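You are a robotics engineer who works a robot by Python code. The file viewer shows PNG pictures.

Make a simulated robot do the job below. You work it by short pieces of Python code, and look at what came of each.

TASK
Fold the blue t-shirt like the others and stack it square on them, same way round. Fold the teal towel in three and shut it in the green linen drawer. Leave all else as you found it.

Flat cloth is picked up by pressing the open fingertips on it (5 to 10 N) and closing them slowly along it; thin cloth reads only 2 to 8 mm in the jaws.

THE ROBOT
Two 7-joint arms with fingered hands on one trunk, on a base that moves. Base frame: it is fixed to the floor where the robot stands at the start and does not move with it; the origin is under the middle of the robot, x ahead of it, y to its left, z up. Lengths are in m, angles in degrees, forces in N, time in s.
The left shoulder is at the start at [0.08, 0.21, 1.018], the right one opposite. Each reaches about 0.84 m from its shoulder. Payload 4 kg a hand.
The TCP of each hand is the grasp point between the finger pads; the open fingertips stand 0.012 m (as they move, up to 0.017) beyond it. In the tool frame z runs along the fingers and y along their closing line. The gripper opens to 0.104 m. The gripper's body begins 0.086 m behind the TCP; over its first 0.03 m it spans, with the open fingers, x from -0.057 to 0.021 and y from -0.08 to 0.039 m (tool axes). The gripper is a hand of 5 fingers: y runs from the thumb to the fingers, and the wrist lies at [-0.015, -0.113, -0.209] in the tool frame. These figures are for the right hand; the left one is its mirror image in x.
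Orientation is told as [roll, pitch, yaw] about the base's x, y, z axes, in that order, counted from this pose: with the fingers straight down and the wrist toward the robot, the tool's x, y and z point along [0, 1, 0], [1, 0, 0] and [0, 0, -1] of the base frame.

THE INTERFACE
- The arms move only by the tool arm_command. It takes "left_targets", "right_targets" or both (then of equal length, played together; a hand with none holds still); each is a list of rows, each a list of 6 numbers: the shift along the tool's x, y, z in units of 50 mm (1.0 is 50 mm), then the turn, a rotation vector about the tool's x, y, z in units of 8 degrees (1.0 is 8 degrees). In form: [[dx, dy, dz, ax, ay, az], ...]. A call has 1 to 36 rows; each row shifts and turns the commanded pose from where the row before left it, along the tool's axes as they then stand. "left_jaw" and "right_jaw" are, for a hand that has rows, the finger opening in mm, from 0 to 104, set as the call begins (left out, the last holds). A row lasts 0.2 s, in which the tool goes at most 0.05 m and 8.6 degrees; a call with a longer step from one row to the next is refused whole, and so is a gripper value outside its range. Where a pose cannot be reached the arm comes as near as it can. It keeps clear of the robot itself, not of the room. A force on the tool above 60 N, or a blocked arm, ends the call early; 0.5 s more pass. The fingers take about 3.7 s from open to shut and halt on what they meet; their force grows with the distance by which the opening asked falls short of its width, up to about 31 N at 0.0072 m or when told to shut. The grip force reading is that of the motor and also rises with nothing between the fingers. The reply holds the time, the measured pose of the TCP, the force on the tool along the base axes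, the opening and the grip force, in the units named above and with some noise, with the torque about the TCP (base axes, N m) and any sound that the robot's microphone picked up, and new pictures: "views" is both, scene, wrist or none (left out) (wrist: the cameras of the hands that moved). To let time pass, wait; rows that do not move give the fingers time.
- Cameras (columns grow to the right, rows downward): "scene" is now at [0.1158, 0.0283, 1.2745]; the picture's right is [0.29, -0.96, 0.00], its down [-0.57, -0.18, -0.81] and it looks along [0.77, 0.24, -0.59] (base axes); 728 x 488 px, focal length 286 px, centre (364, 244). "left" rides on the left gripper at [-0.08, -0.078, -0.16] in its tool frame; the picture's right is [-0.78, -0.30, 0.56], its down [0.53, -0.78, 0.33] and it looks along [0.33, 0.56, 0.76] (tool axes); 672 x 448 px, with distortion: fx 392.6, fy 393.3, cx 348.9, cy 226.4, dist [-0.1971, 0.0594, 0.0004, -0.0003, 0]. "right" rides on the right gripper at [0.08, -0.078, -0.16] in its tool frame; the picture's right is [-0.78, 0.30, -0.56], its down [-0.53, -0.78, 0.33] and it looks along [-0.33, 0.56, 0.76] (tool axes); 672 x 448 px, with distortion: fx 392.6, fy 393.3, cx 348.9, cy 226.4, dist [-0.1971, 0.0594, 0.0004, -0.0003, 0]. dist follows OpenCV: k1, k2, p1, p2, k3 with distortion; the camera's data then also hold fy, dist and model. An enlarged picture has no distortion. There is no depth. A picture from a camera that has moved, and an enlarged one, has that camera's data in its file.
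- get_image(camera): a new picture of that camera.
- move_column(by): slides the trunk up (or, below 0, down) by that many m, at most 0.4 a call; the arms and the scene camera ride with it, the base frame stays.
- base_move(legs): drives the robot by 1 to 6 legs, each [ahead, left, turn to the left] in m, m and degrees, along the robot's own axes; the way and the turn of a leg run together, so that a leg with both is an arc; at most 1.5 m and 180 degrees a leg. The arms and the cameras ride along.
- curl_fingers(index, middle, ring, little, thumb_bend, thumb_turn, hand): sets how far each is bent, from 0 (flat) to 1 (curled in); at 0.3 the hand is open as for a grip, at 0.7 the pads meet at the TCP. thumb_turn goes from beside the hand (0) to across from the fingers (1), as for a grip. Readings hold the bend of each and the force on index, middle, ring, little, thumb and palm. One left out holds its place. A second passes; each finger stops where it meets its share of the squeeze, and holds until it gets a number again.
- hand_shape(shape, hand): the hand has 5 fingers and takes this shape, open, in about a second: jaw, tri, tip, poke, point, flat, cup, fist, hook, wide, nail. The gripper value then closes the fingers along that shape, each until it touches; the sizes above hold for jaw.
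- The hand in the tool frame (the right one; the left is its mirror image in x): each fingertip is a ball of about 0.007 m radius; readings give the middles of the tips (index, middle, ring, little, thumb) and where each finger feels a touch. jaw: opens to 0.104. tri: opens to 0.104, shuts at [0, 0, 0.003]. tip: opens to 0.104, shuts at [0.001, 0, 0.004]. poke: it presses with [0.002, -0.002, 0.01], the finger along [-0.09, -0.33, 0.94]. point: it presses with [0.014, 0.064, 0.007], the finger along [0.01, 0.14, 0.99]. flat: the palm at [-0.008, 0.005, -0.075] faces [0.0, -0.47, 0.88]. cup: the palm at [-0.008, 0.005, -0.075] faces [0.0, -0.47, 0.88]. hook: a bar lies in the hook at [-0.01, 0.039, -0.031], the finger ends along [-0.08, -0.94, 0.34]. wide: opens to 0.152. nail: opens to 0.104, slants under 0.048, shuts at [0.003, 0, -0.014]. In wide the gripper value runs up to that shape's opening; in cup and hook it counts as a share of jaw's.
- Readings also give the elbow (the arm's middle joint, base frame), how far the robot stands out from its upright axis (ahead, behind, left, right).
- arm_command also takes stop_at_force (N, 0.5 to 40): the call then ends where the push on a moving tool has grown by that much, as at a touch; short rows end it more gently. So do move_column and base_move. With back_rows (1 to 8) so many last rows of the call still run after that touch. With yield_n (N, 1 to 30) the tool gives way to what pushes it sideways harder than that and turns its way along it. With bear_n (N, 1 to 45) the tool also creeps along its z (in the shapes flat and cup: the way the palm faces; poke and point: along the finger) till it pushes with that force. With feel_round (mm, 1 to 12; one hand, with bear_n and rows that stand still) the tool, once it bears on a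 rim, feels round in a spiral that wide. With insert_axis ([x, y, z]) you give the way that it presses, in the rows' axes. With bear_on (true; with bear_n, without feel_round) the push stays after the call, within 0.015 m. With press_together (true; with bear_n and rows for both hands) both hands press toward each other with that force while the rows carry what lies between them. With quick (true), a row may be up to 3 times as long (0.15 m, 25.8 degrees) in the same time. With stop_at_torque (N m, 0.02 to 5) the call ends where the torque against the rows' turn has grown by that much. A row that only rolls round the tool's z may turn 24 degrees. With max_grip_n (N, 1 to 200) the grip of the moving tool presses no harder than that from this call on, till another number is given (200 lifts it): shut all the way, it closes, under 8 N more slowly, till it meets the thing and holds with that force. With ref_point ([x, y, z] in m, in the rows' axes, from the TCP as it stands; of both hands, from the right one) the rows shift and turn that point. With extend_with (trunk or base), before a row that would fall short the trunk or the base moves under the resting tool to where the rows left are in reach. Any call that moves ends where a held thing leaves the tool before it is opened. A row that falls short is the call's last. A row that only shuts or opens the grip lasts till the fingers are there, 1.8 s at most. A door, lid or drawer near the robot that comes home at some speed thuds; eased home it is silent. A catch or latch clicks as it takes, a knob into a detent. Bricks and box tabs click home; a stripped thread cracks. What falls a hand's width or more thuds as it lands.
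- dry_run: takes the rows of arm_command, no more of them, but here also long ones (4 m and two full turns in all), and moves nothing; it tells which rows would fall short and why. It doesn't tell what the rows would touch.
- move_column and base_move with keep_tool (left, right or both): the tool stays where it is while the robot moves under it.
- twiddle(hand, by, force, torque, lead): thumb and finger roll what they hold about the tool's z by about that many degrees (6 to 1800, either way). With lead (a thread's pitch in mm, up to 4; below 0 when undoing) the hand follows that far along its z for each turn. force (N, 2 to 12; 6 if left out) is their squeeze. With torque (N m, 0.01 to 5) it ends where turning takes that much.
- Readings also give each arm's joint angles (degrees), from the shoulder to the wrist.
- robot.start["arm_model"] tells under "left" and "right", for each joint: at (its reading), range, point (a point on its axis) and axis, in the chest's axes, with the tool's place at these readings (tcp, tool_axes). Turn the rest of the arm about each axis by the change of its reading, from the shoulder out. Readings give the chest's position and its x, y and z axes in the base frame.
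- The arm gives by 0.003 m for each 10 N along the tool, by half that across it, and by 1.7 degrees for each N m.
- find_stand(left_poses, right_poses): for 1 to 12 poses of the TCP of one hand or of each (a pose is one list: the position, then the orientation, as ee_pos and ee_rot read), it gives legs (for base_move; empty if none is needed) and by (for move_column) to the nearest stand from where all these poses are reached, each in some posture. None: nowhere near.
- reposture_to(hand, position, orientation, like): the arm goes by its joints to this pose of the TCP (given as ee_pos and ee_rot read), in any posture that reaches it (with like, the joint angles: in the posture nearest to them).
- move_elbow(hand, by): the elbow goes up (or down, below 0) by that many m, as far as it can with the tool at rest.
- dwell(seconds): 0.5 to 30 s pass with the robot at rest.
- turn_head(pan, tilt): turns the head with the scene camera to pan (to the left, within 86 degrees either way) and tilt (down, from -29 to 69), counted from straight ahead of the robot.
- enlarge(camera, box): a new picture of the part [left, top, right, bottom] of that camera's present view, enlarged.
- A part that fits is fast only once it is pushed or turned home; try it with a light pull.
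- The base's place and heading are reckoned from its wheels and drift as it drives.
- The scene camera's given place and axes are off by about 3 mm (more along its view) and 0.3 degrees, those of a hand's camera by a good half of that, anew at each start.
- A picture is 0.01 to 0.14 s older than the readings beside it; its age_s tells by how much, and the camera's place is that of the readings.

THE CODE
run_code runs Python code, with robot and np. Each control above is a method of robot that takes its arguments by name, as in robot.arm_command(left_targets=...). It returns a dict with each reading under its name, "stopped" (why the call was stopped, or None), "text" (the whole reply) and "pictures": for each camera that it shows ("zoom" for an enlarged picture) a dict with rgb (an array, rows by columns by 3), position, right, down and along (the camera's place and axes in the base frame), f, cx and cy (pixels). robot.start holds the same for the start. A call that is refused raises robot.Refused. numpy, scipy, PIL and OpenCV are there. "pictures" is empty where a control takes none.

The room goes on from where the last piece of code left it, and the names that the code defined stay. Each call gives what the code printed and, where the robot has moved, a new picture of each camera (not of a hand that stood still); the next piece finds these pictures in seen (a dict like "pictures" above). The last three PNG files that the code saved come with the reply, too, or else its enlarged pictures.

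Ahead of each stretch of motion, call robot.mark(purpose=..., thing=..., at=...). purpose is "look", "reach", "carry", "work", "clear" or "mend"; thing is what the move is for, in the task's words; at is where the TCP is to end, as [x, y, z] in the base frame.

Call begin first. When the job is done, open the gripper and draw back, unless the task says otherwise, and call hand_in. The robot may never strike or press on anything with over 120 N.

Request:
begin()

```text
The code runs in /workdir/runs/start0.
time: 0.0
left_ee_pos: [0.4343, 0.4094, 0.9296]
left_ee_rot: [-0.1, 0.0, 0.0]
left_contact_force: [0.0, 0.0, 0.0]
left_moment: [0.0, 0.0, 0.0]
left_width: 0.1037
left_finger_force: 0.1
left_shape: jaw
left_bend: [0.3, 0.3, 0.3, 0.3, 0.3, 0.97]
left_finger forces: [0.0, 0.0, 0.1, 0.0, 0.0, 0.1]
left_fingertips: [[-0.0062, 0.0586, 0.0028], [0.0106, 0.0591, 0.0036], [0.028, 0.0604, 0.0005], [0.0431, 0.0568, -0.0192], [0.0, -0.0589, 0.002]]
left_joint angles: [80.2, 76.1, -48.1, 103.0, 74.2, -97.0, 10.7]
left_elbow: [0.114, 0.496, 0.933]
right_ee_pos: [0.4245, 0.0553, 0.9222]
right_ee_rot: [-0.1, 0.0, 0.0]
right_contact_force: [0.0, 0.0, 0.0]
right_moment: [0.0, 0.0, 0.0]
right_width: 0.1037
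right_finger_force: 0.1
right_shape: jaw
right_bend: [0.3, 0.3, 0.3, 0.3, 0.3, 0.97]
right_finger forces: [0.0, 0.0, 0.1, 0.1, 0.0, 0.0]
right_fingertips: [[0.0055, 0.0583, 0.0033], [-0.0111, 0.0595, 0.0038], [-0.0287, 0.0587, 0.0004], [-0.0432, 0.0573, -0.0189], [-0.0001, -0.0593, 0.0022]]
right_joint angles: [-82.6, 73.0, 45.7, 99.6, -73.0, -98.0, -2.9]
right_elbow: [0.102, 0.072, 0.917]
trunk travel left (down, up): [-0.393, 0.447]
robot x, y, heading: [0.0009, 0.0007, -0.2]
stands out: [0.51, 0.27, 0.56, 0.28]
chest position: [0.0018, 0.0021, 1.0178]
chest axes: [[1.0, 0.0, -0.0017], [0.0, 1.0, -0.0021], [0.0017, 0.0021, 1.0]]
head pan, tilt: [17.1, 36.2]
at 0 s; pictures: scene, right, left
```

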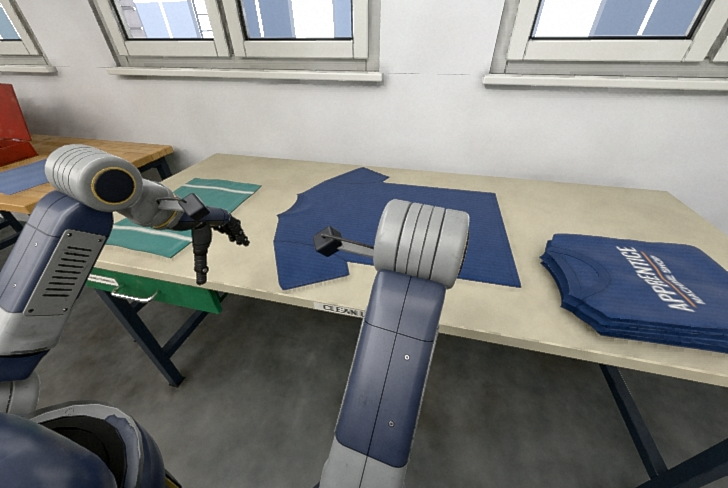

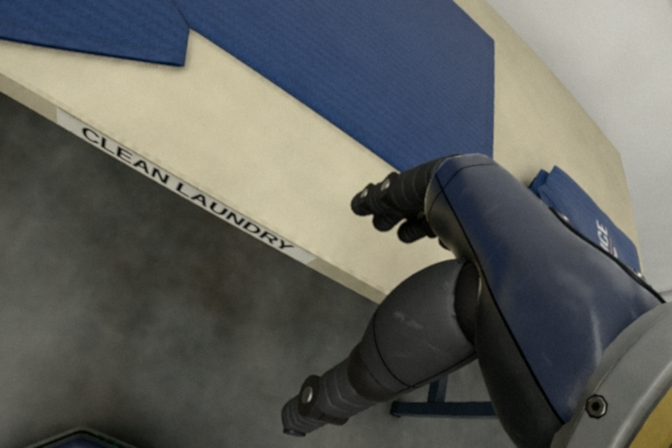

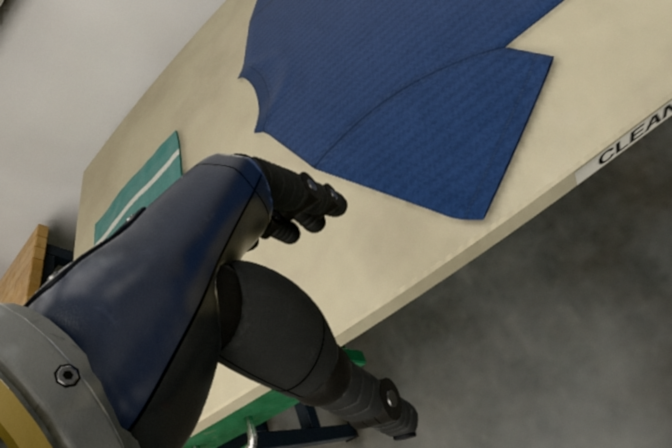

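```python
import numpy as np, cv2
from PIL import Image
print(robot.start.keys())
s=robot.start['pictures']['scene']
print({k:v for k,v in s.items() if k!='rgb'})
print({k:v for k,v in robot.start['pictures']['left'].items() if k!='rgb'})
print(robot.start['arm_model'])
S0=robot.start['pictures']
z1=robot.enlarge(camera='scene',box=[520,200,728,380])
z2=robot.enlarge(camera='scene',box=[250,140,550,340])
z3=robot.enlarge(camera='scene',box=[60,150,300,340])
print({k:v for k,v in z1['pictures']['zoom'].items() if k!='rgb'})
```

```text
dict_keys(['stopped', 'text', 'time', 'left_ee_pos', 'left_ee_rot', 'left_contact_force', 'left_moment', 'left_width', 'left_finger_force', 'left_shape', 'left_bend', 'left_finger forces', 'left_fingertips', 'left_joint angles', 'left_elbow', 'right_ee_pos', 'right_ee_rot', 'right_contact_force', 'right_moment', 'right_width', 'right_finger_force', 'right_shape', 'right_bend', 'right_finger forces', 'right_fingertips', 'right_joint angles', 'right_elbow', 'trunk travel left (down, up)', 'robot x, y, heading', 'stands out', 'chest position', 'chest axes', 'head pan, tilt', 'pictures', 'arm_model'])
{'position': array([0.1158, 0.0283, 1.2745]), 'right': array([ 0.2939, -0.9558,  0.0015]), 'down': array([-0.5663, -0.1754, -0.8054]), 'along': array([ 0.77  ,  0.2359, -0.5928]), 'f': 286.3, 'cx': 364.0, 'cy': 244.0, 'age_s': 0.099}
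{'position': array([0.3575, 0.3306, 1.0903]), 'right': array([-0.2959, -0.7769, -0.5558]), 'down': array([-0.7767,  0.5344, -0.3334]), 'along': array([ 0.556 ,  0.333 , -0.7615]), 'f': 392.6, 'cx': 348.9, 'cy': 226.4, 'fy': 393.3, 'dist': array([-0.1971,  0.0594,  0.0004, -0.0003,  0.    ]), 'model': 'radial', 'age_s': 0.102}
{'left': {'at': [80.22, 76.1, -48.08, 102.98, 74.17, -97.05, 10.67], 'range': [[-107.0, 107.0], [-66.0, 124.0], [-147.0, 147.0], [2.0, 147.0], [-164.0, 164.0], [-115.0, 115.0], [-172.0, 172.0]], 'point': [[0.0781, 0.2077, 0.0707], [0.0782, 0.2079, 0.0007], [0.0931, 0.294, -0.0207], [0.1126, 0.4944, -0.0837], [0.1735, 0.4578, -0.016], [0.3169, 0.42, 0.1241], [0.3592, 0.4201, 0.0683]], 'axis': [[-0.0017, -0.0021, 1.0], [0.9855, -0.1699, 0.0014], [-0.1654, -0.9571, 0.2379], [0.6293, -0.2881, -0.7218], [-0.7028, 0.1855, -0.6868], [-0.1475, -0.9824, -0.1144], [-0.6044, -0.002, 0.7966]], 'slides': [False, False, False, False, False, False, False], 'tcp': [0.431, 0.4055, -0.0848], 'tool_axes': [[-0.0001, 1.0, 0.0024], [1.0, 0.0001, 0.0033], [0.0033, 0.0024, -1.0]]}, 'right': {'at': [-82.56, 72.97, 45.75, 99.6, -72.99, -97.98, -2.85], 'range': [[-107.0, 107.0], [-66.0, 124.0], [-147.0, 147.0], [2.0, 147.0], [-164.0, 164.0], [-115.0, 115.0], [-172.0, 172.0]], 'point': [[0.0781, -0.2123, 0.0698], [0.0782, -0.2121, -0.0002], [0.0894, -0.1267, -0.0264], [0.1008, 0.0703, -0.1008], [0.1635, 0.0463, -0.0293], [0.3073, 0.0358, 0.1151], [0.3495, 0.036, 0.0593]], 'axis': [[0.0017, 0.0021, -1.0], [0.9916, -0.1295, 0.0015], [0.1243, 0.9487, -0.2906], [0.666, -0.2969, -0.6843], [0.7045, -0.0513, 0.7079], [-0.0397, -0.9987, -0.0329], [0.6039, 0.0023, -0.797]], 'slides': [False, False, False, False, False, False, False], 'tcp': [0.4213, 0.0514, -0.0938], 'tool_axes': [[0.0001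, 1.0, 0.0029], [1.0, -0.0001, 0.0026], [0.0026, 0.0029, -1.0]]}}
{'position': array([0.1158, 0.0283, 1.2745]), 'right': array([ 0.2939, -0.9558,  0.0015]), 'down': array([-0.5663, -0.1754, -0.8054]), 'along': array([ 0.77  ,  0.2359, -0.5928]), 'f': 776.1, 'cx': -258.8, 'cy': 119.3, 'age_s': 0.099}
at 0 s; pictures: 002_zoom.png, 003_zoom.png, 004_zoom.png
```

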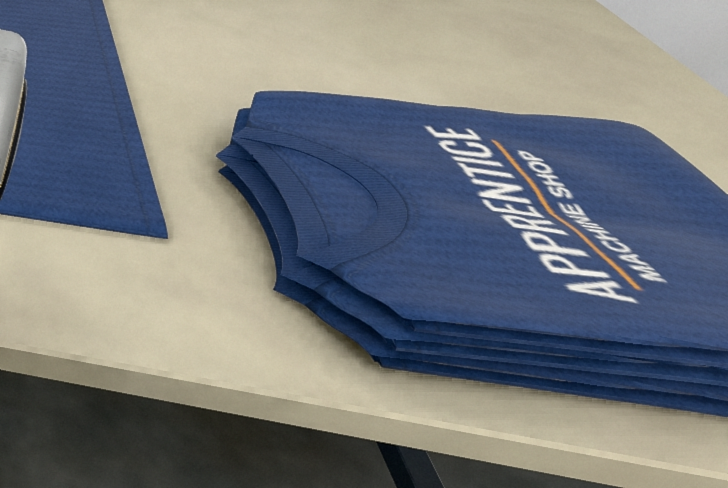

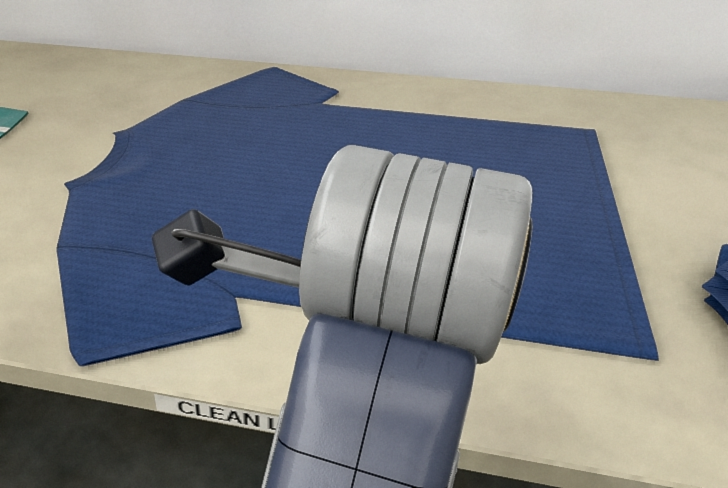

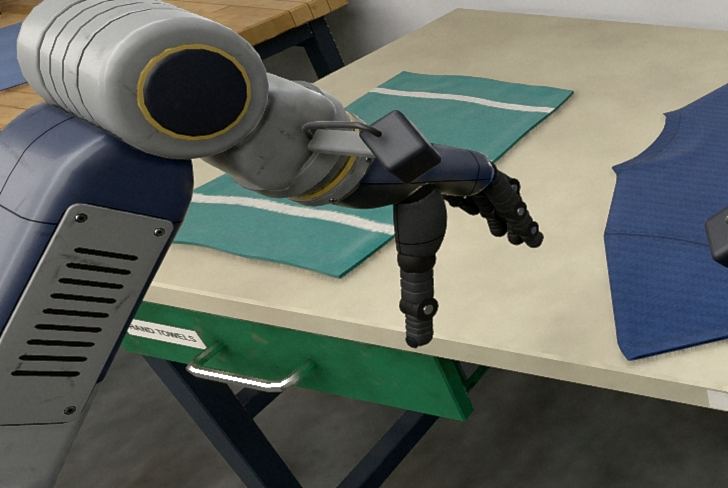

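```python
def ray(p,u,v):
    fx=p['f']; fy=p.get('fy',fx)
    if 'dist' in p:
        K=np.array([[fx,0,p['cx']],[0,fy,p['cy']],[0,0,1]])
        x,y=cv2.undistortPointsIter(np.array([[[u,v]]],float),K,np.array(p['dist']),None,None,(3,100,1e-9))[0,0]
    else:
        x=(u-p['cx'])/fx; y=(v-p['cy'])/fy
    d=x*np.array(p['right'])+y*np.array(p['down'])+np.array(p['along'])
    return np.array(p['position']),d/np.linalg.norm(d)
def onz(p,u,v,z):
    o,d=ray(p,u,v); return o+d*(z-o[2])/d[2]
def proj(p,P):
    P=np.atleast_2d(np.array(P,float))-np.array(p['position'])
    Z=P@np.array(p['along']); x=P@np.array(p['right'])/Z; y=P@np.array(p['down'])/Z
    if 'dist' in p:
        k1,k2,p1,p2,k3=p['dist']; r2=x*x+y*y; c=1+k1*r2+k2*r2*r2
        x,y=x*c+2*p1*x*y+p2*(r2+2*x*x), y*c+p1*(r2+2*y*y)+2*p2*x*y
    return np.stack([p['f']*x+p['cx'],p.get('fy',p['f'])*y+p['cy']],1)
def tri(obs):
    A=np.zeros((3,3));b=np.zeros(3);rs=[]
    for p,u,v in obs:
        o,d=ray(p,u,v);M=np.eye(3)-np.outer(d,d);A+=M;b+=M@o;rs.append((o,M))
    X=np.linalg.solve(A,b)
    return X.round(4),[round(float(np.linalg.norm(M@(X-o))),4) for o,M in rs]
np.set_printoptions(precision=4,suppress=True,linewidth=160)
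Z2=z2['pictures']['zoom'];Z1=z1['pictures']['zoom'];Z3=z3['pictures']['zoom']
print('sleeve low corner',tri([(Z2,241,328),(S0['left'],553,57),(S0['right'],184,66)]))
print('sleeve top corner',tri([(Z2,82,365),(S0['left'],484,219)]))
print('armpit',tri([(Z2,236,298),(S0['left'],506,47),(S0['right'],189,29)]))
print('collar near',tri([(Z2,65,183),(S0['left'],255,132)]))
print('collar far',tri([(Z2,114,133),(S0['left'],239,77)]))
print('hem far',tri([(Z2,596,130),(S0['right'],494,40)]))
print('towel far right',tri([(Z3,573,91),(S0['left'],177,131)]))
```

```text
sleeve low corner (array([0.5966, 0.2151, 0.8004]), [0.0033, 0.0012, 0.0022])
sleeve top corner (array([0.5059, 0.3438, 0.7966]), [0.0043, 0.0043])
armpit (array([0.6415, 0.2374, 0.7981]), [0.0038, 0.0008, 0.0031])
collar near (array([0.8321, 0.5574, 0.7769]), [0.0012, 0.0012])
collar far (array([0.9808, 0.5585, 0.7846]), [0.0004, 0.0004])
hem far (array([ 1.1955, -0.1576,  0.7911]), [0.0018, 0.0018])
towel far right (array([1.0355, 0.7525, 0.77  ]), [0.0005, 0.0005])
at 0 s; pictures: none, as the robot has not moved
```

```python
def topview(p,z,xr,yr,res=0.0015,grid=0.1,name=None):
    # picture: up = +x, left = +y
    xs=np.arange(xr[1],xr[0],-res); ys=np.arange(yr[1],yr[0],-res)
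    X,Y=np.meshgrid(xs,ys,indexing='ij')
    P=np.stack([X.ravel(),Y.ravel(),np.full(X.size,z)],1)
    uv=proj(p,P).astype(np.float32)
    Zc=(P-np.array(p['position']))@np.array(p['along'])
    uv[Zc<0.02]=-10
    if 'dist' in p:
        Q=P-np.array(p['position']); r=np.hypot(Q@np.array(p['right']),Q@np.array(p['down']))/np.maximum(Zc,1e-3); uv[r>1.6]=-10
    im=cv2.remap(np.ascontiguousarray(p['rgb']),uv[:,0].reshape(X.shape),uv[:,1].reshape(X.shape),cv2.INTER_CUBIC)
    if grid:
        ov=im.copy()
        for x in np.arange(np.ceil(xr[0]/grid)*grid,xr[1],grid):
            r=int(round((xr[1]-x)/res)); cv2.line(ov,(0,r),(im.shape[1],r),(255,255,0),1); cv2.putText(im,'%.2f'%x,(2,r-2),0,0.4,(255,0,0),1);cv2.putText(ov,'%.2f'%x,(2,r-2),0,0.4,(255,0,0),1)
        for y in np.arange(np.ceil(yr[0]/grid)*grid,yr[1],grid):
            c=int(round((yr[1]-y)/res)); cv2.line(ov,(c,0),(c,im.shape[0]),(255,255,0),1); cv2.putText(im,'%.2f'%y,(c+2,12),0,0.4,(255,0,0),1);cv2.putText(ov,'%.2f'%y,(c+2,12),0,0.4,(255,0,0),1)
        im=cv2.addWeighted(im,0.7,ov,0.3,0)
    if name: Image.fromarray(im).save(name)
    return im
topview(S0['scene'],0.79,(0.35,1.45),(-0.9,1.3),res=0.0016,name='top0.png')
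robot.mark(purpose='look',thing='stack of folded t-shirts',at=[0.4245,0.0553,0.9222])
r=robot.turn_head(pan=-25,tilt=36)
S1=r['pictures']['scene']
topview(S1,0.79,(0.35,1.45),(-1.1,0.6),res=0.0016,name='top1.png')
```

```text
at 1 s; pictures: scene, top0.png, top1.png
```

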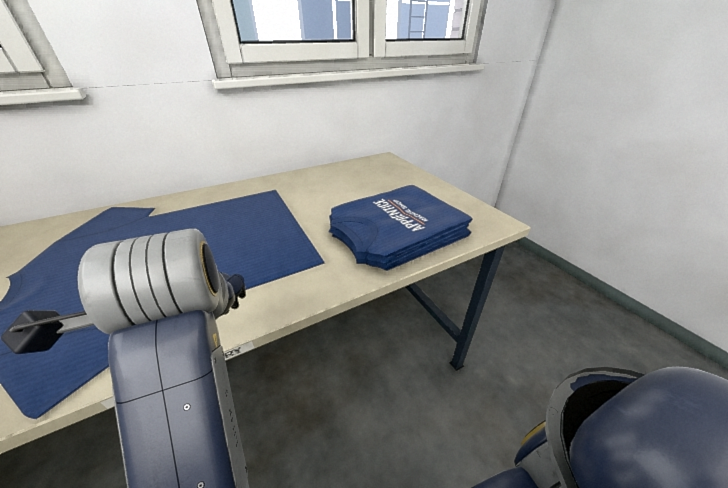

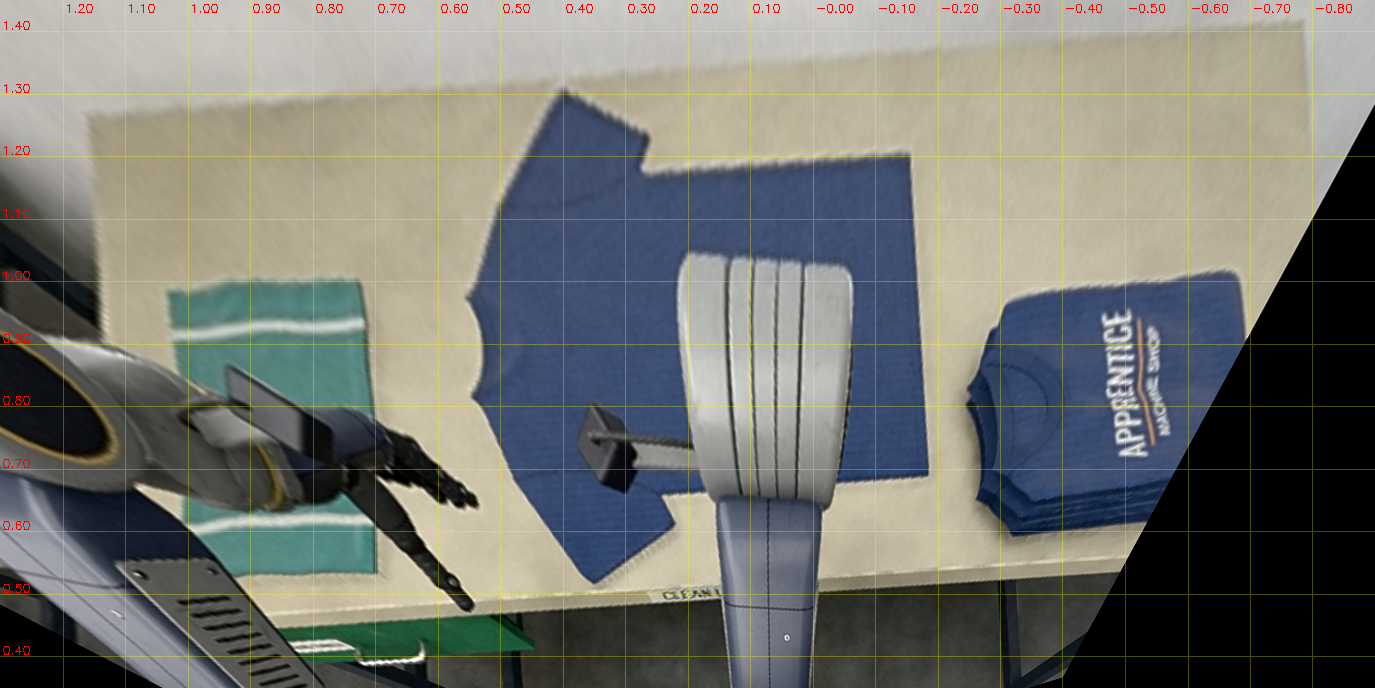

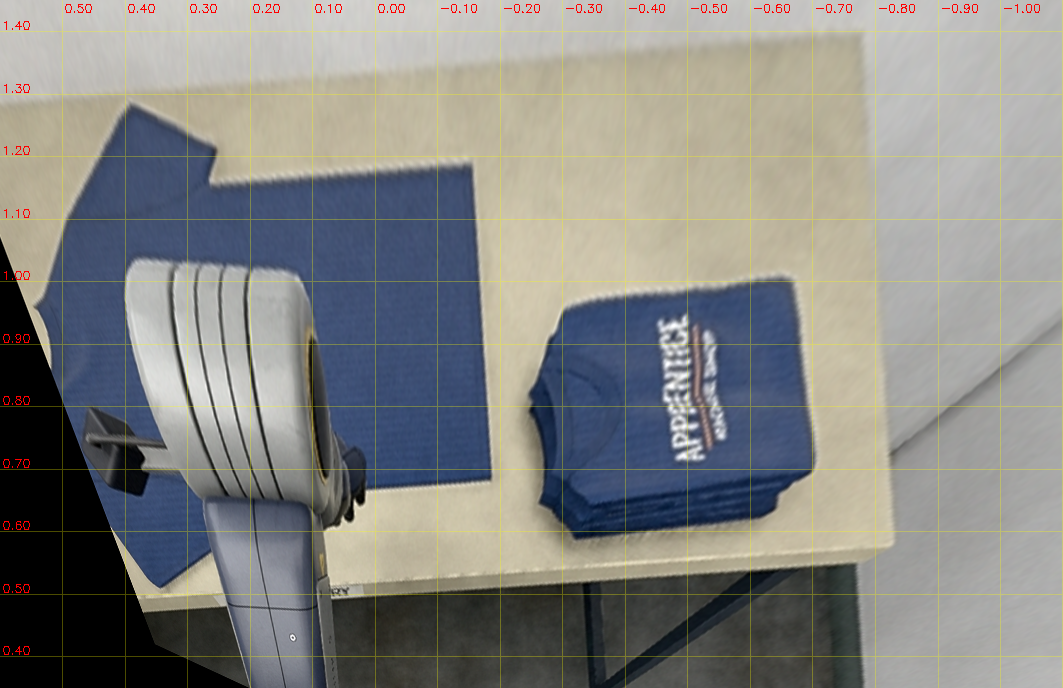

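```python
z4=robot.enlarge(camera='scene',box=[315,170,485,284])['pictures']['zoom']
z5=robot.enlarge(camera='scene',box=[318,195,408,280])['pictures']['zoom']
z6=robot.enlarge(camera='scene',box=[390,190,490,270])['pictures']['zoom']
print({k:v for k,v in S1.items() if k!='rgb'})
```

```text
{'position': array([ 0.1116, -0.0343,  1.2749]), 'right': array([-0.4216, -0.9068,  0.0026]), 'down': array([-0.5348,  0.2463, -0.8083]), 'along': array([ 0.7323, -0.3422, -0.5888]), 'f': 286.3, 'cx': 364.0, 'cy': 244.0, 'age_s': 0.086}
at 1 s; pictures: 007_zoom.png, 008_zoom.png, 009_zoom.png
```

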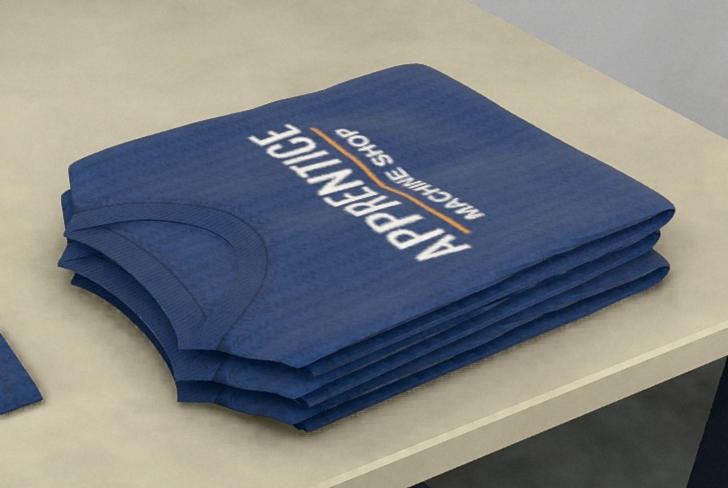

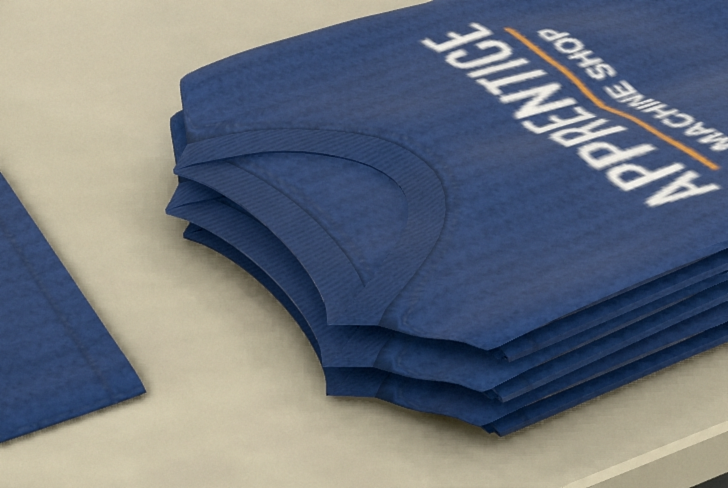

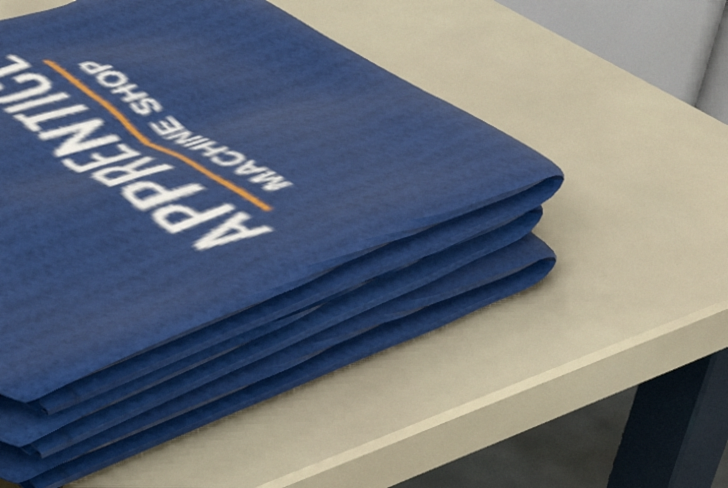

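```python
robot.mark(purpose='look',thing='floor in front of the table',at=[0.4245,0.0553,0.9222])
r=robot.turn_head(pan=0,tilt=62)
S2=r['pictures']['scene']
print({k:v for k,v in S2.items() if k!='rgb'})
print(r['text'])
```

```text
{'position': array([0.0965, 0.0026, 1.2399]), 'right': array([ 0.001 , -1.    ,  0.0021]), 'down': array([-0.8835, -0.0019, -0.4684]), 'along': array([ 0.4684, -0.0014, -0.8835]), 'f': 286.3, 'cx': 364.0, 'cy': 244.0, 'age_s': 0.083}
time: 2.8
left_ee_pos: [0.4344, 0.4093, 0.9298]
left_ee_rot: [-0.2, 0.1, 0.0]
left_contact_force: [-0.1, 0.0, 0.0]
left_moment: [0.02, 0.0, 0.01]
left_width: 0.1037
left_finger_force: 0.0
left_shape: jaw
left_bend: [0.3, 0.3, 0.3, 0.3, 0.3, 0.97]
left_finger forces: [0.0, 0.0, 0.1, 0.0, 0.1, 0.0]
left_fingertips: [[-0.0062, 0.0586, 0.0028], [0.0106, 0.0591, 0.0036], [0.028, 0.0604, 0.0005], [0.0431, 0.0568, -0.0192], [0.0, -0.0589, 0.002]]
left_joint angles: [80.2, 76.1, -48.1, 102.9, 74.2, -97.1, 10.7]
left_elbow: [0.115, 0.496, 0.933]
right_ee_pos: [0.4248, 0.0551, 0.9221]
right_ee_rot: [-0.1, 0.1, 0.0]
right_contact_force: [-0.1, -0.1, 1.3]
right_moment: [-0.1, 0.08, 0.01]
right_width: 0.1037
right_finger_force: 0.0
right_shape: jaw
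right_bend: [0.3, 0.3, 0.3, 0.3, 0.3, 0.97]
right_finger forces: [0.0, 0.1, 0.0, 0.0, 0.0, 0.0]
right_fingertips: [[0.0055, 0.0583, 0.0033], [-0.0111, 0.0595, 0.0038], [-0.0287, 0.0587, 0.0004], [-0.0432, 0.0573, -0.0189], [-0.0001, -0.0593, 0.0022]]
right_joint angles: [-82.5, 73.0, 45.8, 99.5, -73.0, -98.0, -2.9]
right_elbow: [0.103, 0.072, 0.917]
trunk travel left (down, up): [-0.393, 0.447]
robot x, y, heading: [0.0009, 0.0007, -0.2]
stands out: [0.51, 0.27, 0.56, 0.28]
chest position: [0.0018, 0.0021, 1.0178]
chest axes: [[1.0, 0.0, -0.0017], [0.0, 1.0, -0.0021], [0.0017, 0.0021, 1.0]]
head pan, tilt: [0.1, 62.0]
at 3 s; pictures: scene
```

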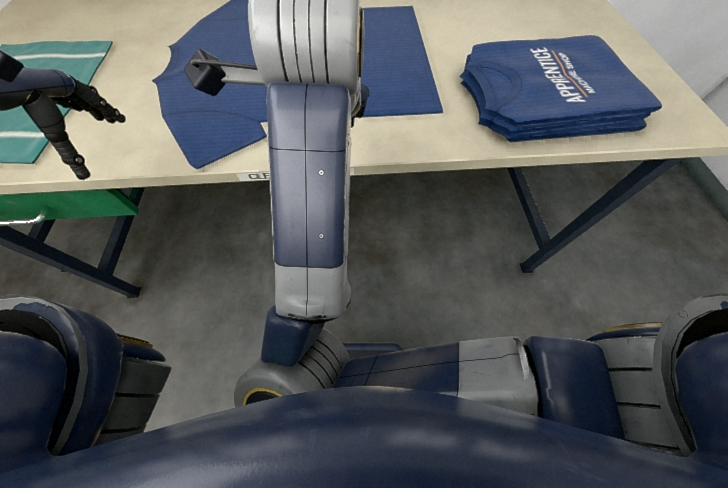

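```python
from scipy.spatial.transform import Rotation as Rot
from scipy.optimize import least_squares
AM=robot.start['arm_model']
R0=np.array([[0,1,0],[1,0,0],[0,0,-1]],float).T
def Rof(rpy): return Rot.from_euler('xyz',rpy,degrees=True).as_matrix()@R0
def rpyof(R): return Rot.from_matrix(R@R0.T).as_euler('xyz',degrees=True)
def fk(hand,q,pts=False):
    m=AM[hand]; R=np.eye(3); t=np.zeros(3); P=[]
    for i in range(7):
        a=np.array(m['axis'][i]);a=a/np.linalg.norm(a);p=np.array(m['point'][i])
        P.append(R@p+t)
        Ri=Rot.from_rotvec(a*np.radians(q[i]-m['at'][i])).as_matrix()
        t=R@(p-Ri@p)+t; R=R@Ri
    out=(R@np.array(m['tcp'])+t, R@np.array(m['tool_axes']).T)
    return out+(np.array(P),) if pts else out
for h in ('left','right'):
    P=np.array(AM[h]['point']); print(h,[np.linalg.norm(P[i+1]-P[i]).round(3) for i in range(6)],np.linalg.norm(P[3]-P[1]),np.linalg.norm(P[5]-P[3]),np.linalg.norm(P[5]-AM[h]['tcp']))
    print(fk(h,[0,0,0,0,0,0,0],True))
z7=robot.enlarge(camera='scene',box=[450,20,680,160])['pictures']['zoom']
z8=robot.enlarge(camera='scene',box=[130,0,460,200])['pictures']['zoom']
topview(S2,0.795,(0.35,1.35),(-0.9,1.0),res=0.0014,name='top2.png')
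```

```text
left [np.float64(0.07), np.float64(0.09), np.float64(0.211), np.float64(0.098), np.float64(0.204), np.float64(0.07)] 0.3006475843907614 0.3007568619333564 0.23847069002290405
(array([ 0.0443,  0.1945, -0.8348]), array([[-0.0001,  0.7998, -0.6003],
       [ 1.    ,  0.0013,  0.0015],
       [ 0.002 , -0.6003, -0.7998]]), array([[ 0.0781,  0.2077,  0.0707],
       [ 0.0783,  0.2079,  0.0007],
       [ 0.0784,  0.208 , -0.0893],
       [ 0.0587,  0.2084, -0.2993],
       [ 0.0789,  0.2086, -0.3954],
       [ 0.0792,  0.2091, -0.5994],
       [ 0.0793,  0.2092, -0.6694]]))
right [np.float64(0.07), np.float64(0.09), np.float64(0.211), np.float64(0.098), np.float64(0.204), np.float64(0.07)] 0.3006341297989967 0.30074126753739666 0.23849228499052122
(array([ 0.0443, -0.1955, -0.8357]), array([[ 0.    ,  0.7997, -0.6004],
       [ 1.    ,  0.0012,  0.0016],
       [ 0.002 , -0.6004, -0.7997]]), array([[ 0.0781, -0.2123,  0.0698],
       [ 0.0783, -0.2121, -0.0002],
       [ 0.0784, -0.212 , -0.0902],
       [ 0.0588, -0.2115, -0.3002],
       [ 0.079 , -0.2113, -0.3962],
       [ 0.0793, -0.2109, -0.6002],
       [ 0.0793, -0.2107, -0.6702]]))
at 3 s; pictures: top2.png
```

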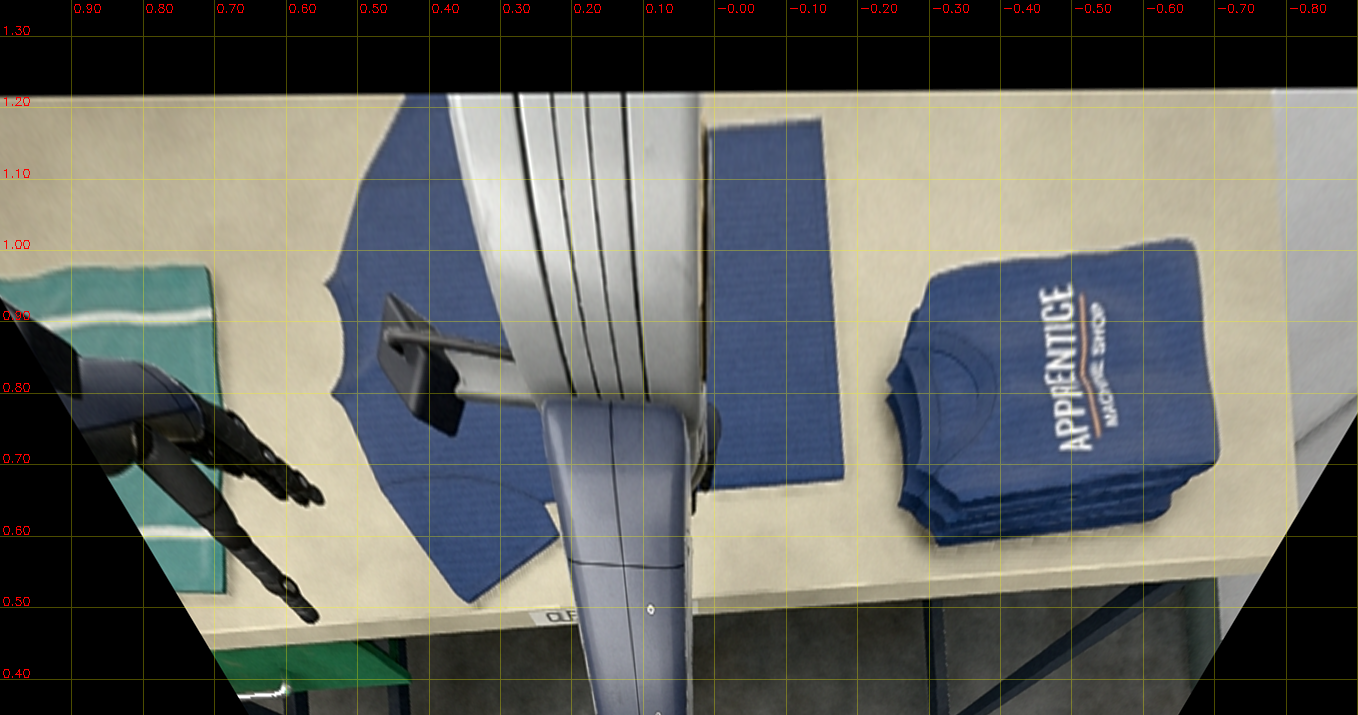

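```python
from scipy.spatial.transform import Slerp
from scipy.interpolate import CubicSpline, PchipInterpolator
last=r
def pose(h,st=None):
    st=st or last
    return np.array(st[h+'_ee_pos'],float),Rof(st[h+'_ee_rot'])
def rows_from(p0,Ra,seq):
    out=[];p=np.array(p0,float);R=Ra
    for q,Q in seq:
        d=R.T@(np.array(q)-p)/0.05
        w=Rot.from_matrix(R.T@Q).as_rotvec(degrees=True)/8
        out.append([float(x) for x in np.r_[d,w]]);p=np.array(q,float);R=Q
    return out
def ease(n,a=0.25):
    t=(np.arange(n*20)+0.5)/(n*20); v=np.minimum(1,np.minimum(t,1-t)/a) if a>0 else np.ones_like(t)
    v=0.15+0.85*v
    s=np.cumsum(v)/v.sum(); return s[19::20]
def spline(wps,n,a=0.25,knots=None):
    P=np.array([w[0] for w in wps],float); Rs=Rot.from_matrix([w[1] for w in wps])
    if knots is None:
        d=np.linalg.norm(np.diff(P,axis=0),axis=1); ang=(Rs[:-1].inv()*Rs[1:]).magnitude()
        k=np.r_[0,np.cumsum(np.maximum(np.maximum(d,ang/3),1e-4))]
    else: k=np.array(knots,float)
    k=k/k[-1]
    f=PchipInterpolator(k,P); sl=Slerp(k,Rs); s=np.clip(ease(n,a),0,1)
    return [(f(x),sl(x).as_matrix()) for x in s]
def mx(rows):
    a=np.array(rows); return np.linalg.norm(a[:,:3],axis=1).max()*0.05, np.linalg.norm(a[:,3:],axis=1).max()*8
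def show(st,keys=('ee_pos','ee_rot','contact_force','width','finger_force','finger forces','joint angles','elbow')):
    print('t',st['time'],'stopped',st['stopped'],'base',st['robot x, y, heading'],'chest',st['chest position'])
    for h in ('left','right'):
        print(' ',h,{k:st[h+'_'+k] for k in keys})
def mk(L=None,Rr=None):
    kw={}
    if L is not None: kw['left_targets']=rows_from(*pose('left'),L)
    if Rr is not None: kw['right_targets']=rows_from(*pose('right'),Rr)
    return kw
def go(L=None,Rr=None,quiet=False,**kw):
    global last
    a=mk(L,Rr); a.update(kw)
    last=robot.arm_command(**a)
    if not quiet: show(last)
    extra=[l for l in last['text'].split('\n') if not l.startswith(('left_','right_','time','trunk','robot x','stands','chest','head'))]
    if extra: print('  TEXT:',extra)
    return last
def dry(L=None,Rr=None):
    o=robot.dry_run(**mk(L,Rr)); print(o['text']); return o
TH=4.1; eu=np.array([np.cos(np.radians(TH)),np.sin(np.radians(TH)),0]); ev=np.array([-eu[1],eu[0],0]); ez=np.array([0,0,1.])
O=np.array([0.932,-0.165,0.0]); ZT=0.795
def W(u,v,z=0,o=None): return (O if o is None else o)+u*eu+v*ev+(ZT+z)*ez
def UV(P,o=None): d=np.array(P)-(O if o is None else o); return np.array([d@eu,d@ev])
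RD=Rof([0,0,TH])
gl=W(-0.340,0.518);gr=W(-0.220,0.04)
print(gl,gr)
D=0.22
L=[(gl+0.04*ez,RD),(gl+0.012*ez,RD),(gl+0.04*ez-D*eu,RD),(W(-0.139-D,0.518,0.2),RD),(W(0.062-D,0.518,0.03),RD)]
Rr=[(gr+0.04*ez,RD),(gr+0.012*ez,RD),(gr+0.04*ez-D*eu,RD),(W(-0.139-D,0.04,0.09),RD),(W(-0.058-D,0.04,0.03),RD)]
o=dry(L,Rr); print(o.keys())
```

```text
[0.5558 0.3274 0.795 ] [ 0.7097 -0.1408  0.795 ]
every row is in reach
left fingertips at the last pose, as now bent (base frame): [[0.795, 0.338, 0.824], [0.795, 0.355, 0.823], [0.794, 0.372, 0.827], [0.79, 0.387, 0.846], [0.678, 0.336, 0.824]]
right fingertips at the last pose, as now bent (base frame): [[0.708, -0.136, 0.823], [0.71, -0.152, 0.822], [0.712, -0.169, 0.826], [0.711, -0.185, 0.845], [0.592, -0.15, 0.824]]
dict_keys(['stopped', 'text', 'every row is in reach', 'left fingertips at the last pose, as now bent (base frame)', 'right fingertips at the last pose, as now bent (base frame)', 'pictures'])
at 3 s; pictures: scene
```

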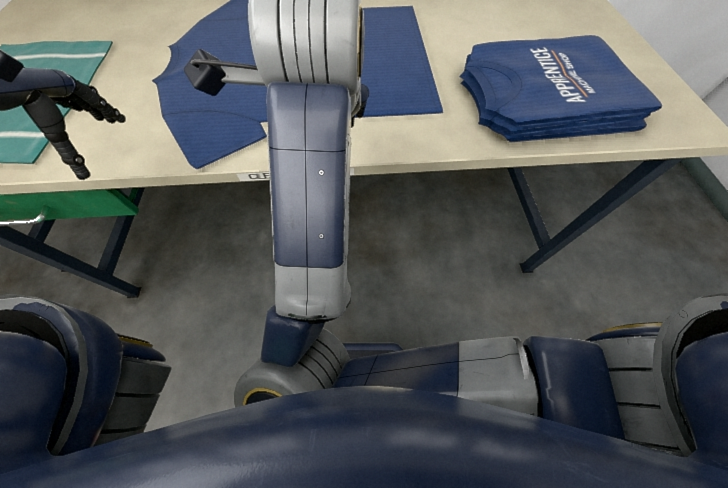

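```python
robot.mark(purpose='reach',thing='blue t-shirt, near sleeve and hem corner',at=list(gl+0.012*ez))
last=robot.turn_head(pan=8,tilt=47)
pl,Rl=pose('left');pr,Rr_=pose('right')
L=spline([(pl,Rl),(gl+np.array([-0.02,0.01,0.085]),RD),(gl+0.04*ez,RD)],12)
Rr=spline([(pr,Rr_),(gr+np.array([-0.04,0.03,0.085]),RD),(gr+0.04*ez,RD)],12)
print(mx(rows_from(pl,Rl,L)),mx(rows_from(pr,Rr_,Rr)))
go(L,Rr,left_jaw=50,right_jaw=50)
print(last['left_fingertips'],last['right_fingertips'])
```

```text
(np.float64(0.02141782395437425), np.float64(0.5975211174782735)) (np.float64(0.04135479481734068), np.float64(0.5318404720932619))
t 7.4 stopped None base [0.0009, 0.0007, -0.2] chest [0.0032, 0.0012, 1.0183]
  left {'ee_pos': [0.5552, 0.3264, 0.8359], 'ee_rot': [0.2, -0.1, 4.1], 'contact_force': [-1.3, 1.6, -1.2], 'width': 0.0498, 'finger_force': 0.1, 'finger forces': [0.1, 0.1, 0.1, 0.0, 0.2, 0.0], 'joint angles': [59.9, 70.1, -63.5, 94.3, 52.5, -83.1, 25.9], 'elbow': [0.204, 0.46, 0.908]}
  right {'ee_pos': [0.7089, -0.1422, 0.8364], 'ee_rot': [0.0, 0.0, 4.0], 'contact_force': [1.2, -1.3, -0.9], 'width': 0.0502, 'finger_force': 0.0, 'finger forces': [0.0, 0.0, 0.1, 0.1, 0.1, 0.0], 'joint angles': [-28.6, 80.0, 61.9, 54.1, -49.9, -71.6, -23.8], 'elbow': [0.33, -0.054, 0.957]}
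  TEXT: ["left joints allow a turn about the tool's z of: [120.0, -150.0]", "right joints allow a turn about the tool's z of: [70.0, -60.0]"]
[[-0.0061, 0.0311, 0.0041], [0.011, 0.0317, 0.0026], [0.0264, 0.0329, -0.0003], [0.0425, 0.0355, -0.0121], [0.0004, -0.0331, 0.003]] [[0.0058, 0.032, 0.0039], [-0.0115, 0.0319, 0.0025], [-0.0258, 0.0325, 0.0009], [-0.0416, 0.035, -0.0111], [0.0006, -0.0333, 0.0033]]
at 7 s; pictures: scene, right, left
```

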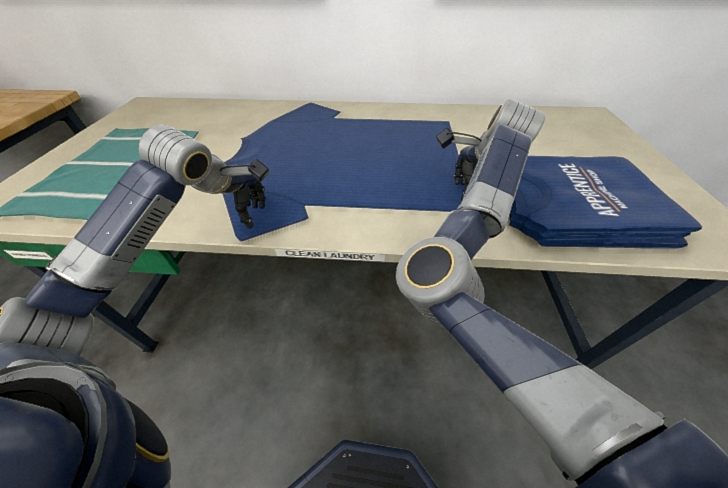

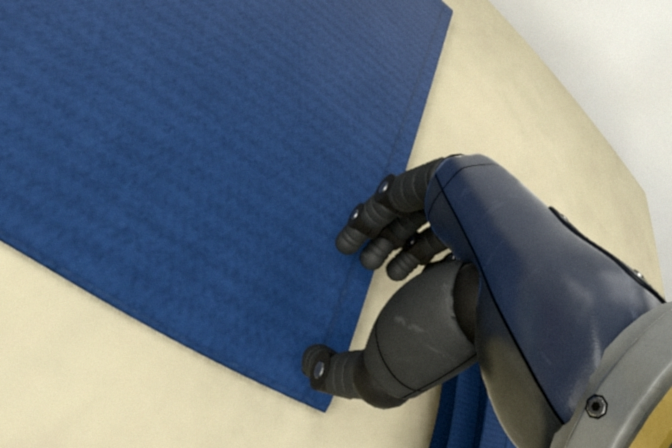

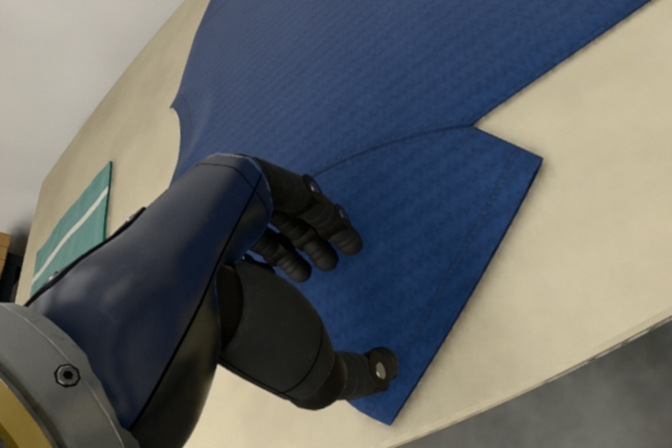

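```python
A1=dict(seen)
print('sleeve low',tri([(A1['left'],543,158),(S0['left'],553,57),(S0['right'],184,66)]))
print('sleeve top',tri([(A1['left'],390,425),(S0['left'],484,219)]))
print('armpit',tri([(A1['left'],473,125),(S0['left'],506,47),(S0['right'],189,29)]))
print('hem far',tri([(A1['right'],452,11),(S0['right'],494,40)]))
print('hem near',tri([(A1['right'],326,412),(S2,443,113)]))
for z in (0.79,0.795,0.80):
    print(z,'hem near',UV(onz(A1['right'],326,412,z)),'sl top',UV(onz(A1['left'],390,425,z)),'sl low',UV(onz(A1['left'],543,158,z)),'armpit',UV(onz(A1['left'],473,125,z)))
a=topview(A1['left'],0.797,(0.45,0.75),(0.15,0.5),res=0.0005,grid=0.05)
b=topview(A1['right'],0.797,(0.6,0.9),(-0.27,0.0),res=0.0005,grid=0.05)
Image.fromarray(np.hstack([a,b[:a.shape[0]]]) if a.shape[0]<=b.shape[0] else np.hstack([a[:b.shape[0]],b])).save('h.png')
topview(A1['scene'],0.797,(0.35,1.45),(-0.9,1.2),res=0.0015,name='top3.png')
```

```text
sleeve low (array([0.5939, 0.2161, 0.801 ]), [0.0003, 0.0004, 0.0002])
sleeve top (array([0.4978, 0.3454, 0.8048]), [0.0002, 0.0002])
armpit (array([0.6377, 0.2386, 0.8001]), [0.0003, 0.0006, 0.0009])
hem far (array([ 1.154 , -0.1443,  0.8039]), [0.0002, 0.0002])
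hem near (array([ 0.664 , -0.1766,  0.8048]), [0.0007, 0.0007])
0.79 hem near [-0.2658 -0.    ] sl top [-0.3947  0.5483] sl low [-0.3042  0.4026] armpit [-0.2564  0.423 ]
0.795 hem near [-0.2666  0.0028] sl top [-0.3953  0.5456] sl low [-0.3069  0.4034] armpit [-0.2603  0.4234]
0.8 hem near [-0.2674  0.0057] sl top [-0.3958  0.5429] sl low [-0.3097  0.4043] armpit [-0.2643  0.4237]
at 7 s; pictures: h.png, top3.png
```

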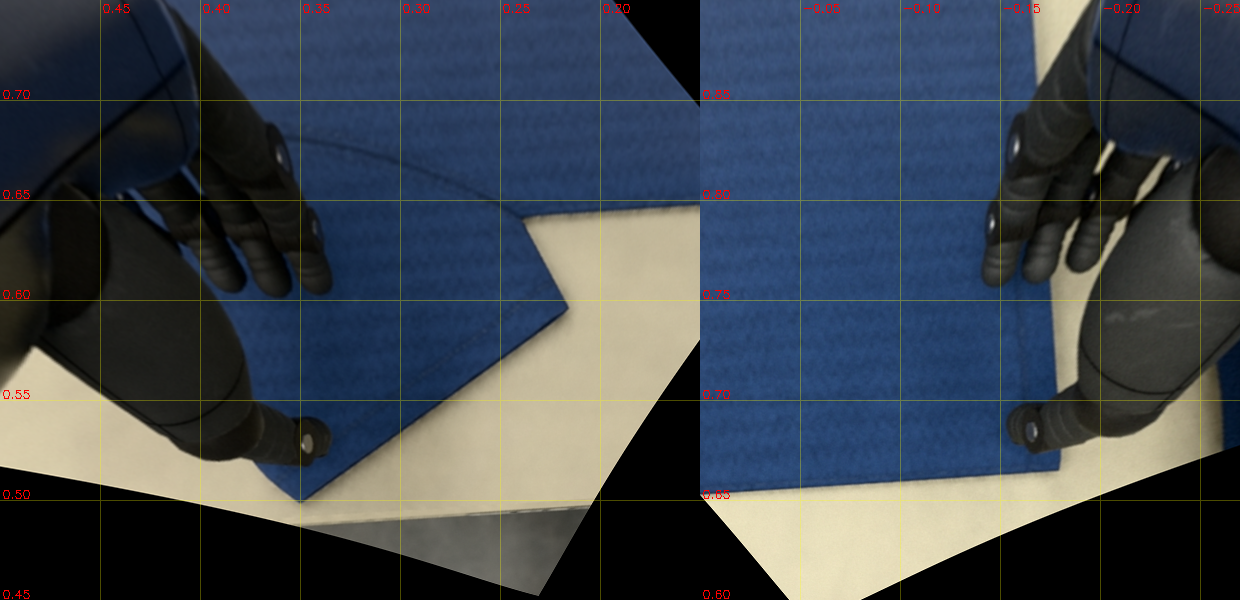

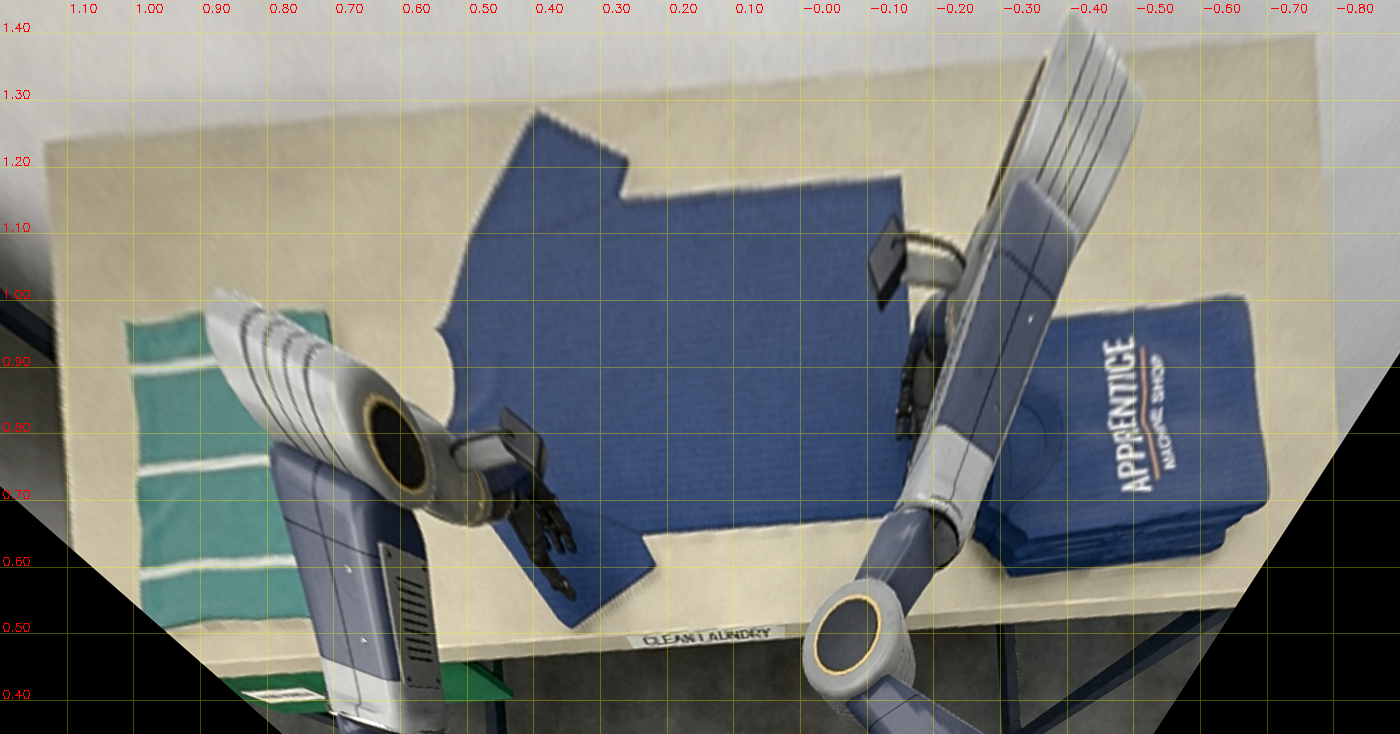

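```python
O=np.array([0.910,-0.1605,0.0]); ZT=0.80
gl=W(-0.328,0.515);gr=W(-0.211,0.036)
print(gl,gr)
robot.mark(purpose='reach',thing='blue t-shirt, near sleeve and hem corner',at=list(gl+0.013*ez))
L=spline([pose('left'),(gl+0.019*ez,RD)],3);Rr=spline([pose('right'),(gr+0.019*ez,RD)],3)
go(L,Rr)
Z6=[[0.0]*6]
def still(n,hands=('left','right'),quiet=False,**kw):
    global last
    a={h+'_targets':Z6*n for h in hands}; a.update(kw)
    last=robot.arm_command(**a)
    if not quiet: show(last)
    extra=[l for l in last['text'].split('\n') if not l.startswith(('left','right','time','trunk','robot x','stands','chest','head'))]
    if extra: print('  TEXT:',extra)
    return last
still(6,bear_n=7)
print(last['text'])
```

```text
[0.546  0.3297 0.8   ] [ 0.697  -0.1397  0.8   ]
t 9.2 stopped None base [0.0009, 0.0007, -0.2] chest [0.0031, 0.0012, 1.0181]
  left {'ee_pos': [0.5459, 0.3296, 0.8189], 'ee_rot': [0.1, 0.0, 4.1], 'contact_force': [-0.3, -0.3, -0.3], 'width': 0.0498, 'finger_force': 0.0, 'finger forces': [0.1, 0.0, 0.1, 0.1, 0.1, 0.1], 'joint angles': [62.5, 67.8, -65.8, 96.4, 51.5, -81.5, 25.7], 'elbow': [0.191, 0.462, 0.897]}
  right {'ee_pos': [0.6959, -0.1388, 0.8177], 'ee_rot': [0.0, 0.0, 4.0], 'contact_force': [1.3, -1.6, 0.2], 'width': 0.0502, 'finger_force': 0.0, 'finger forces': [0.0, 0.0, 0.0, 0.0, 0.0, 0.0], 'joint angles': [-31.3, 76.8, 62.8, 58.9, -48.3, -71.4, -25.3], 'elbow': [0.319, -0.044, 0.941]}
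  TEXT: ["left joints allow a turn about the tool's z of: [120.0, -160.0]", "right joints allow a turn about the tool's z of: [80.0, -70.0]"]
t 10.9 stopped None base [0.0009, 0.0007, -0.2] chest [0.0013, 0.001, 1.0182]
  left {'ee_pos': [0.5457, 0.3298, 0.8133], 'ee_rot': [0.2, -0.2, 4.1], 'contact_force': [-1.2, 0.1, 6.7], 'width': 0.0502, 'finger_force': 0.0, 'finger forces': [0.1, 0.0, 0.1, 0.0, 0.0, 0.0], 'joint angles': [62.6, 66.9, -66.3, 96.2, 50.5, -80.7, 25.5], 'elbow': [0.189, 0.461, 0.893]}
  right {'ee_pos': [0.6963, -0.1392, 0.813], 'ee_rot': [0.0, -0.6, 4.0], 'contact_force': [2.0, -0.4, 8.1], 'width': 0.0498, 'finger_force': 0.1, 'finger forces': [0.0, 0.0, 0.1, 0.0, 0.0, 0.1], 'joint angles': [-31.3, 76.0, 62.9, 58.9, -47.5, -70.3, -25.4], 'elbow': [0.318, -0.045, 0.937]}
time: 10.9
left_ee_pos: [0.5457, 0.3298, 0.8133]
left_ee_rot: [0.2, -0.2, 4.1]
left_contact_force: [-1.2, 0.1, 6.7]
left_mean force: [-0.61, -0.22, 4.56]
left_moment: [-0.06, -0.06, 0.02]
left_width: 0.0502
left_finger_force: 0.0
left_shape: jaw
left_bend: [0.51, 0.51, 0.51, 0.5, 0.51, 1.0]
left_finger forces: [0.1, 0.0, 0.1, 0.0, 0.0, 0.0]
left_fingertips: [[-0.0061, 0.0311, 0.0041], [0.0114, 0.033, 0.0037], [0.0264, 0.0329, -0.0003], [0.0425, 0.0355, -0.0121], [0.0004, -0.0331, 0.003]]
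left_joint angles: [62.6, 66.9, -66.3, 96.2, 50.5, -80.7, 25.5]
left_elbow: [0.189, 0.461, 0.893]
right_ee_pos: [0.6963, -0.1392, 0.813]
right_ee_rot: [0.0, -0.6, 4.0]
right_contact_force: [2.0, -0.4, 8.1]
right_mean force: [1.67, -0.4, 4.61]
right_moment: [0.18, 0.32, 0.2]
right_width: 0.0498
right_finger_force: 0.1
right_shape: jaw
right_bend: [0.51, 0.51, 0.51, 0.5, 0.51, 1.0]
right_finger forces: [0.0, 0.0, 0.1, 0.0, 0.0, 0.1]
right_fingertips: [[0.0058, 0.032, 0.0039], [-0.0116, 0.0319, 0.0034], [-0.0258, 0.0325, 0.0009], [-0.0416, 0.035, -0.0111], [0.0006, -0.0333, 0.0033]]
right_joint angles: [-31.3, 76.0, 62.9, 58.9, -47.5, -70.3, -25.4]
right_elbow: [0.318, -0.045, 0.937]
left joints allow a turn about the tool's z of: [120.0, -160.0]
right joints allow a turn about the tool's z of: [80.0, -70.0]
trunk travel left (down, up): [-0.393, 0.447]
robot x, y, heading: [0.0009, 0.0007, -0.2]
stands out: [0.76, 0.27, 0.54, 0.3]
chest position: [0.0013, 0.001, 1.0182]
chest axes: [[1.0, 0.0, -0.0012], [0.0, 1.0, -0.001], [0.0012, 0.001, 1.0]]
head pan, tilt: [7.9, 47.1]
at 11 s; pictures: scene, right, left
```

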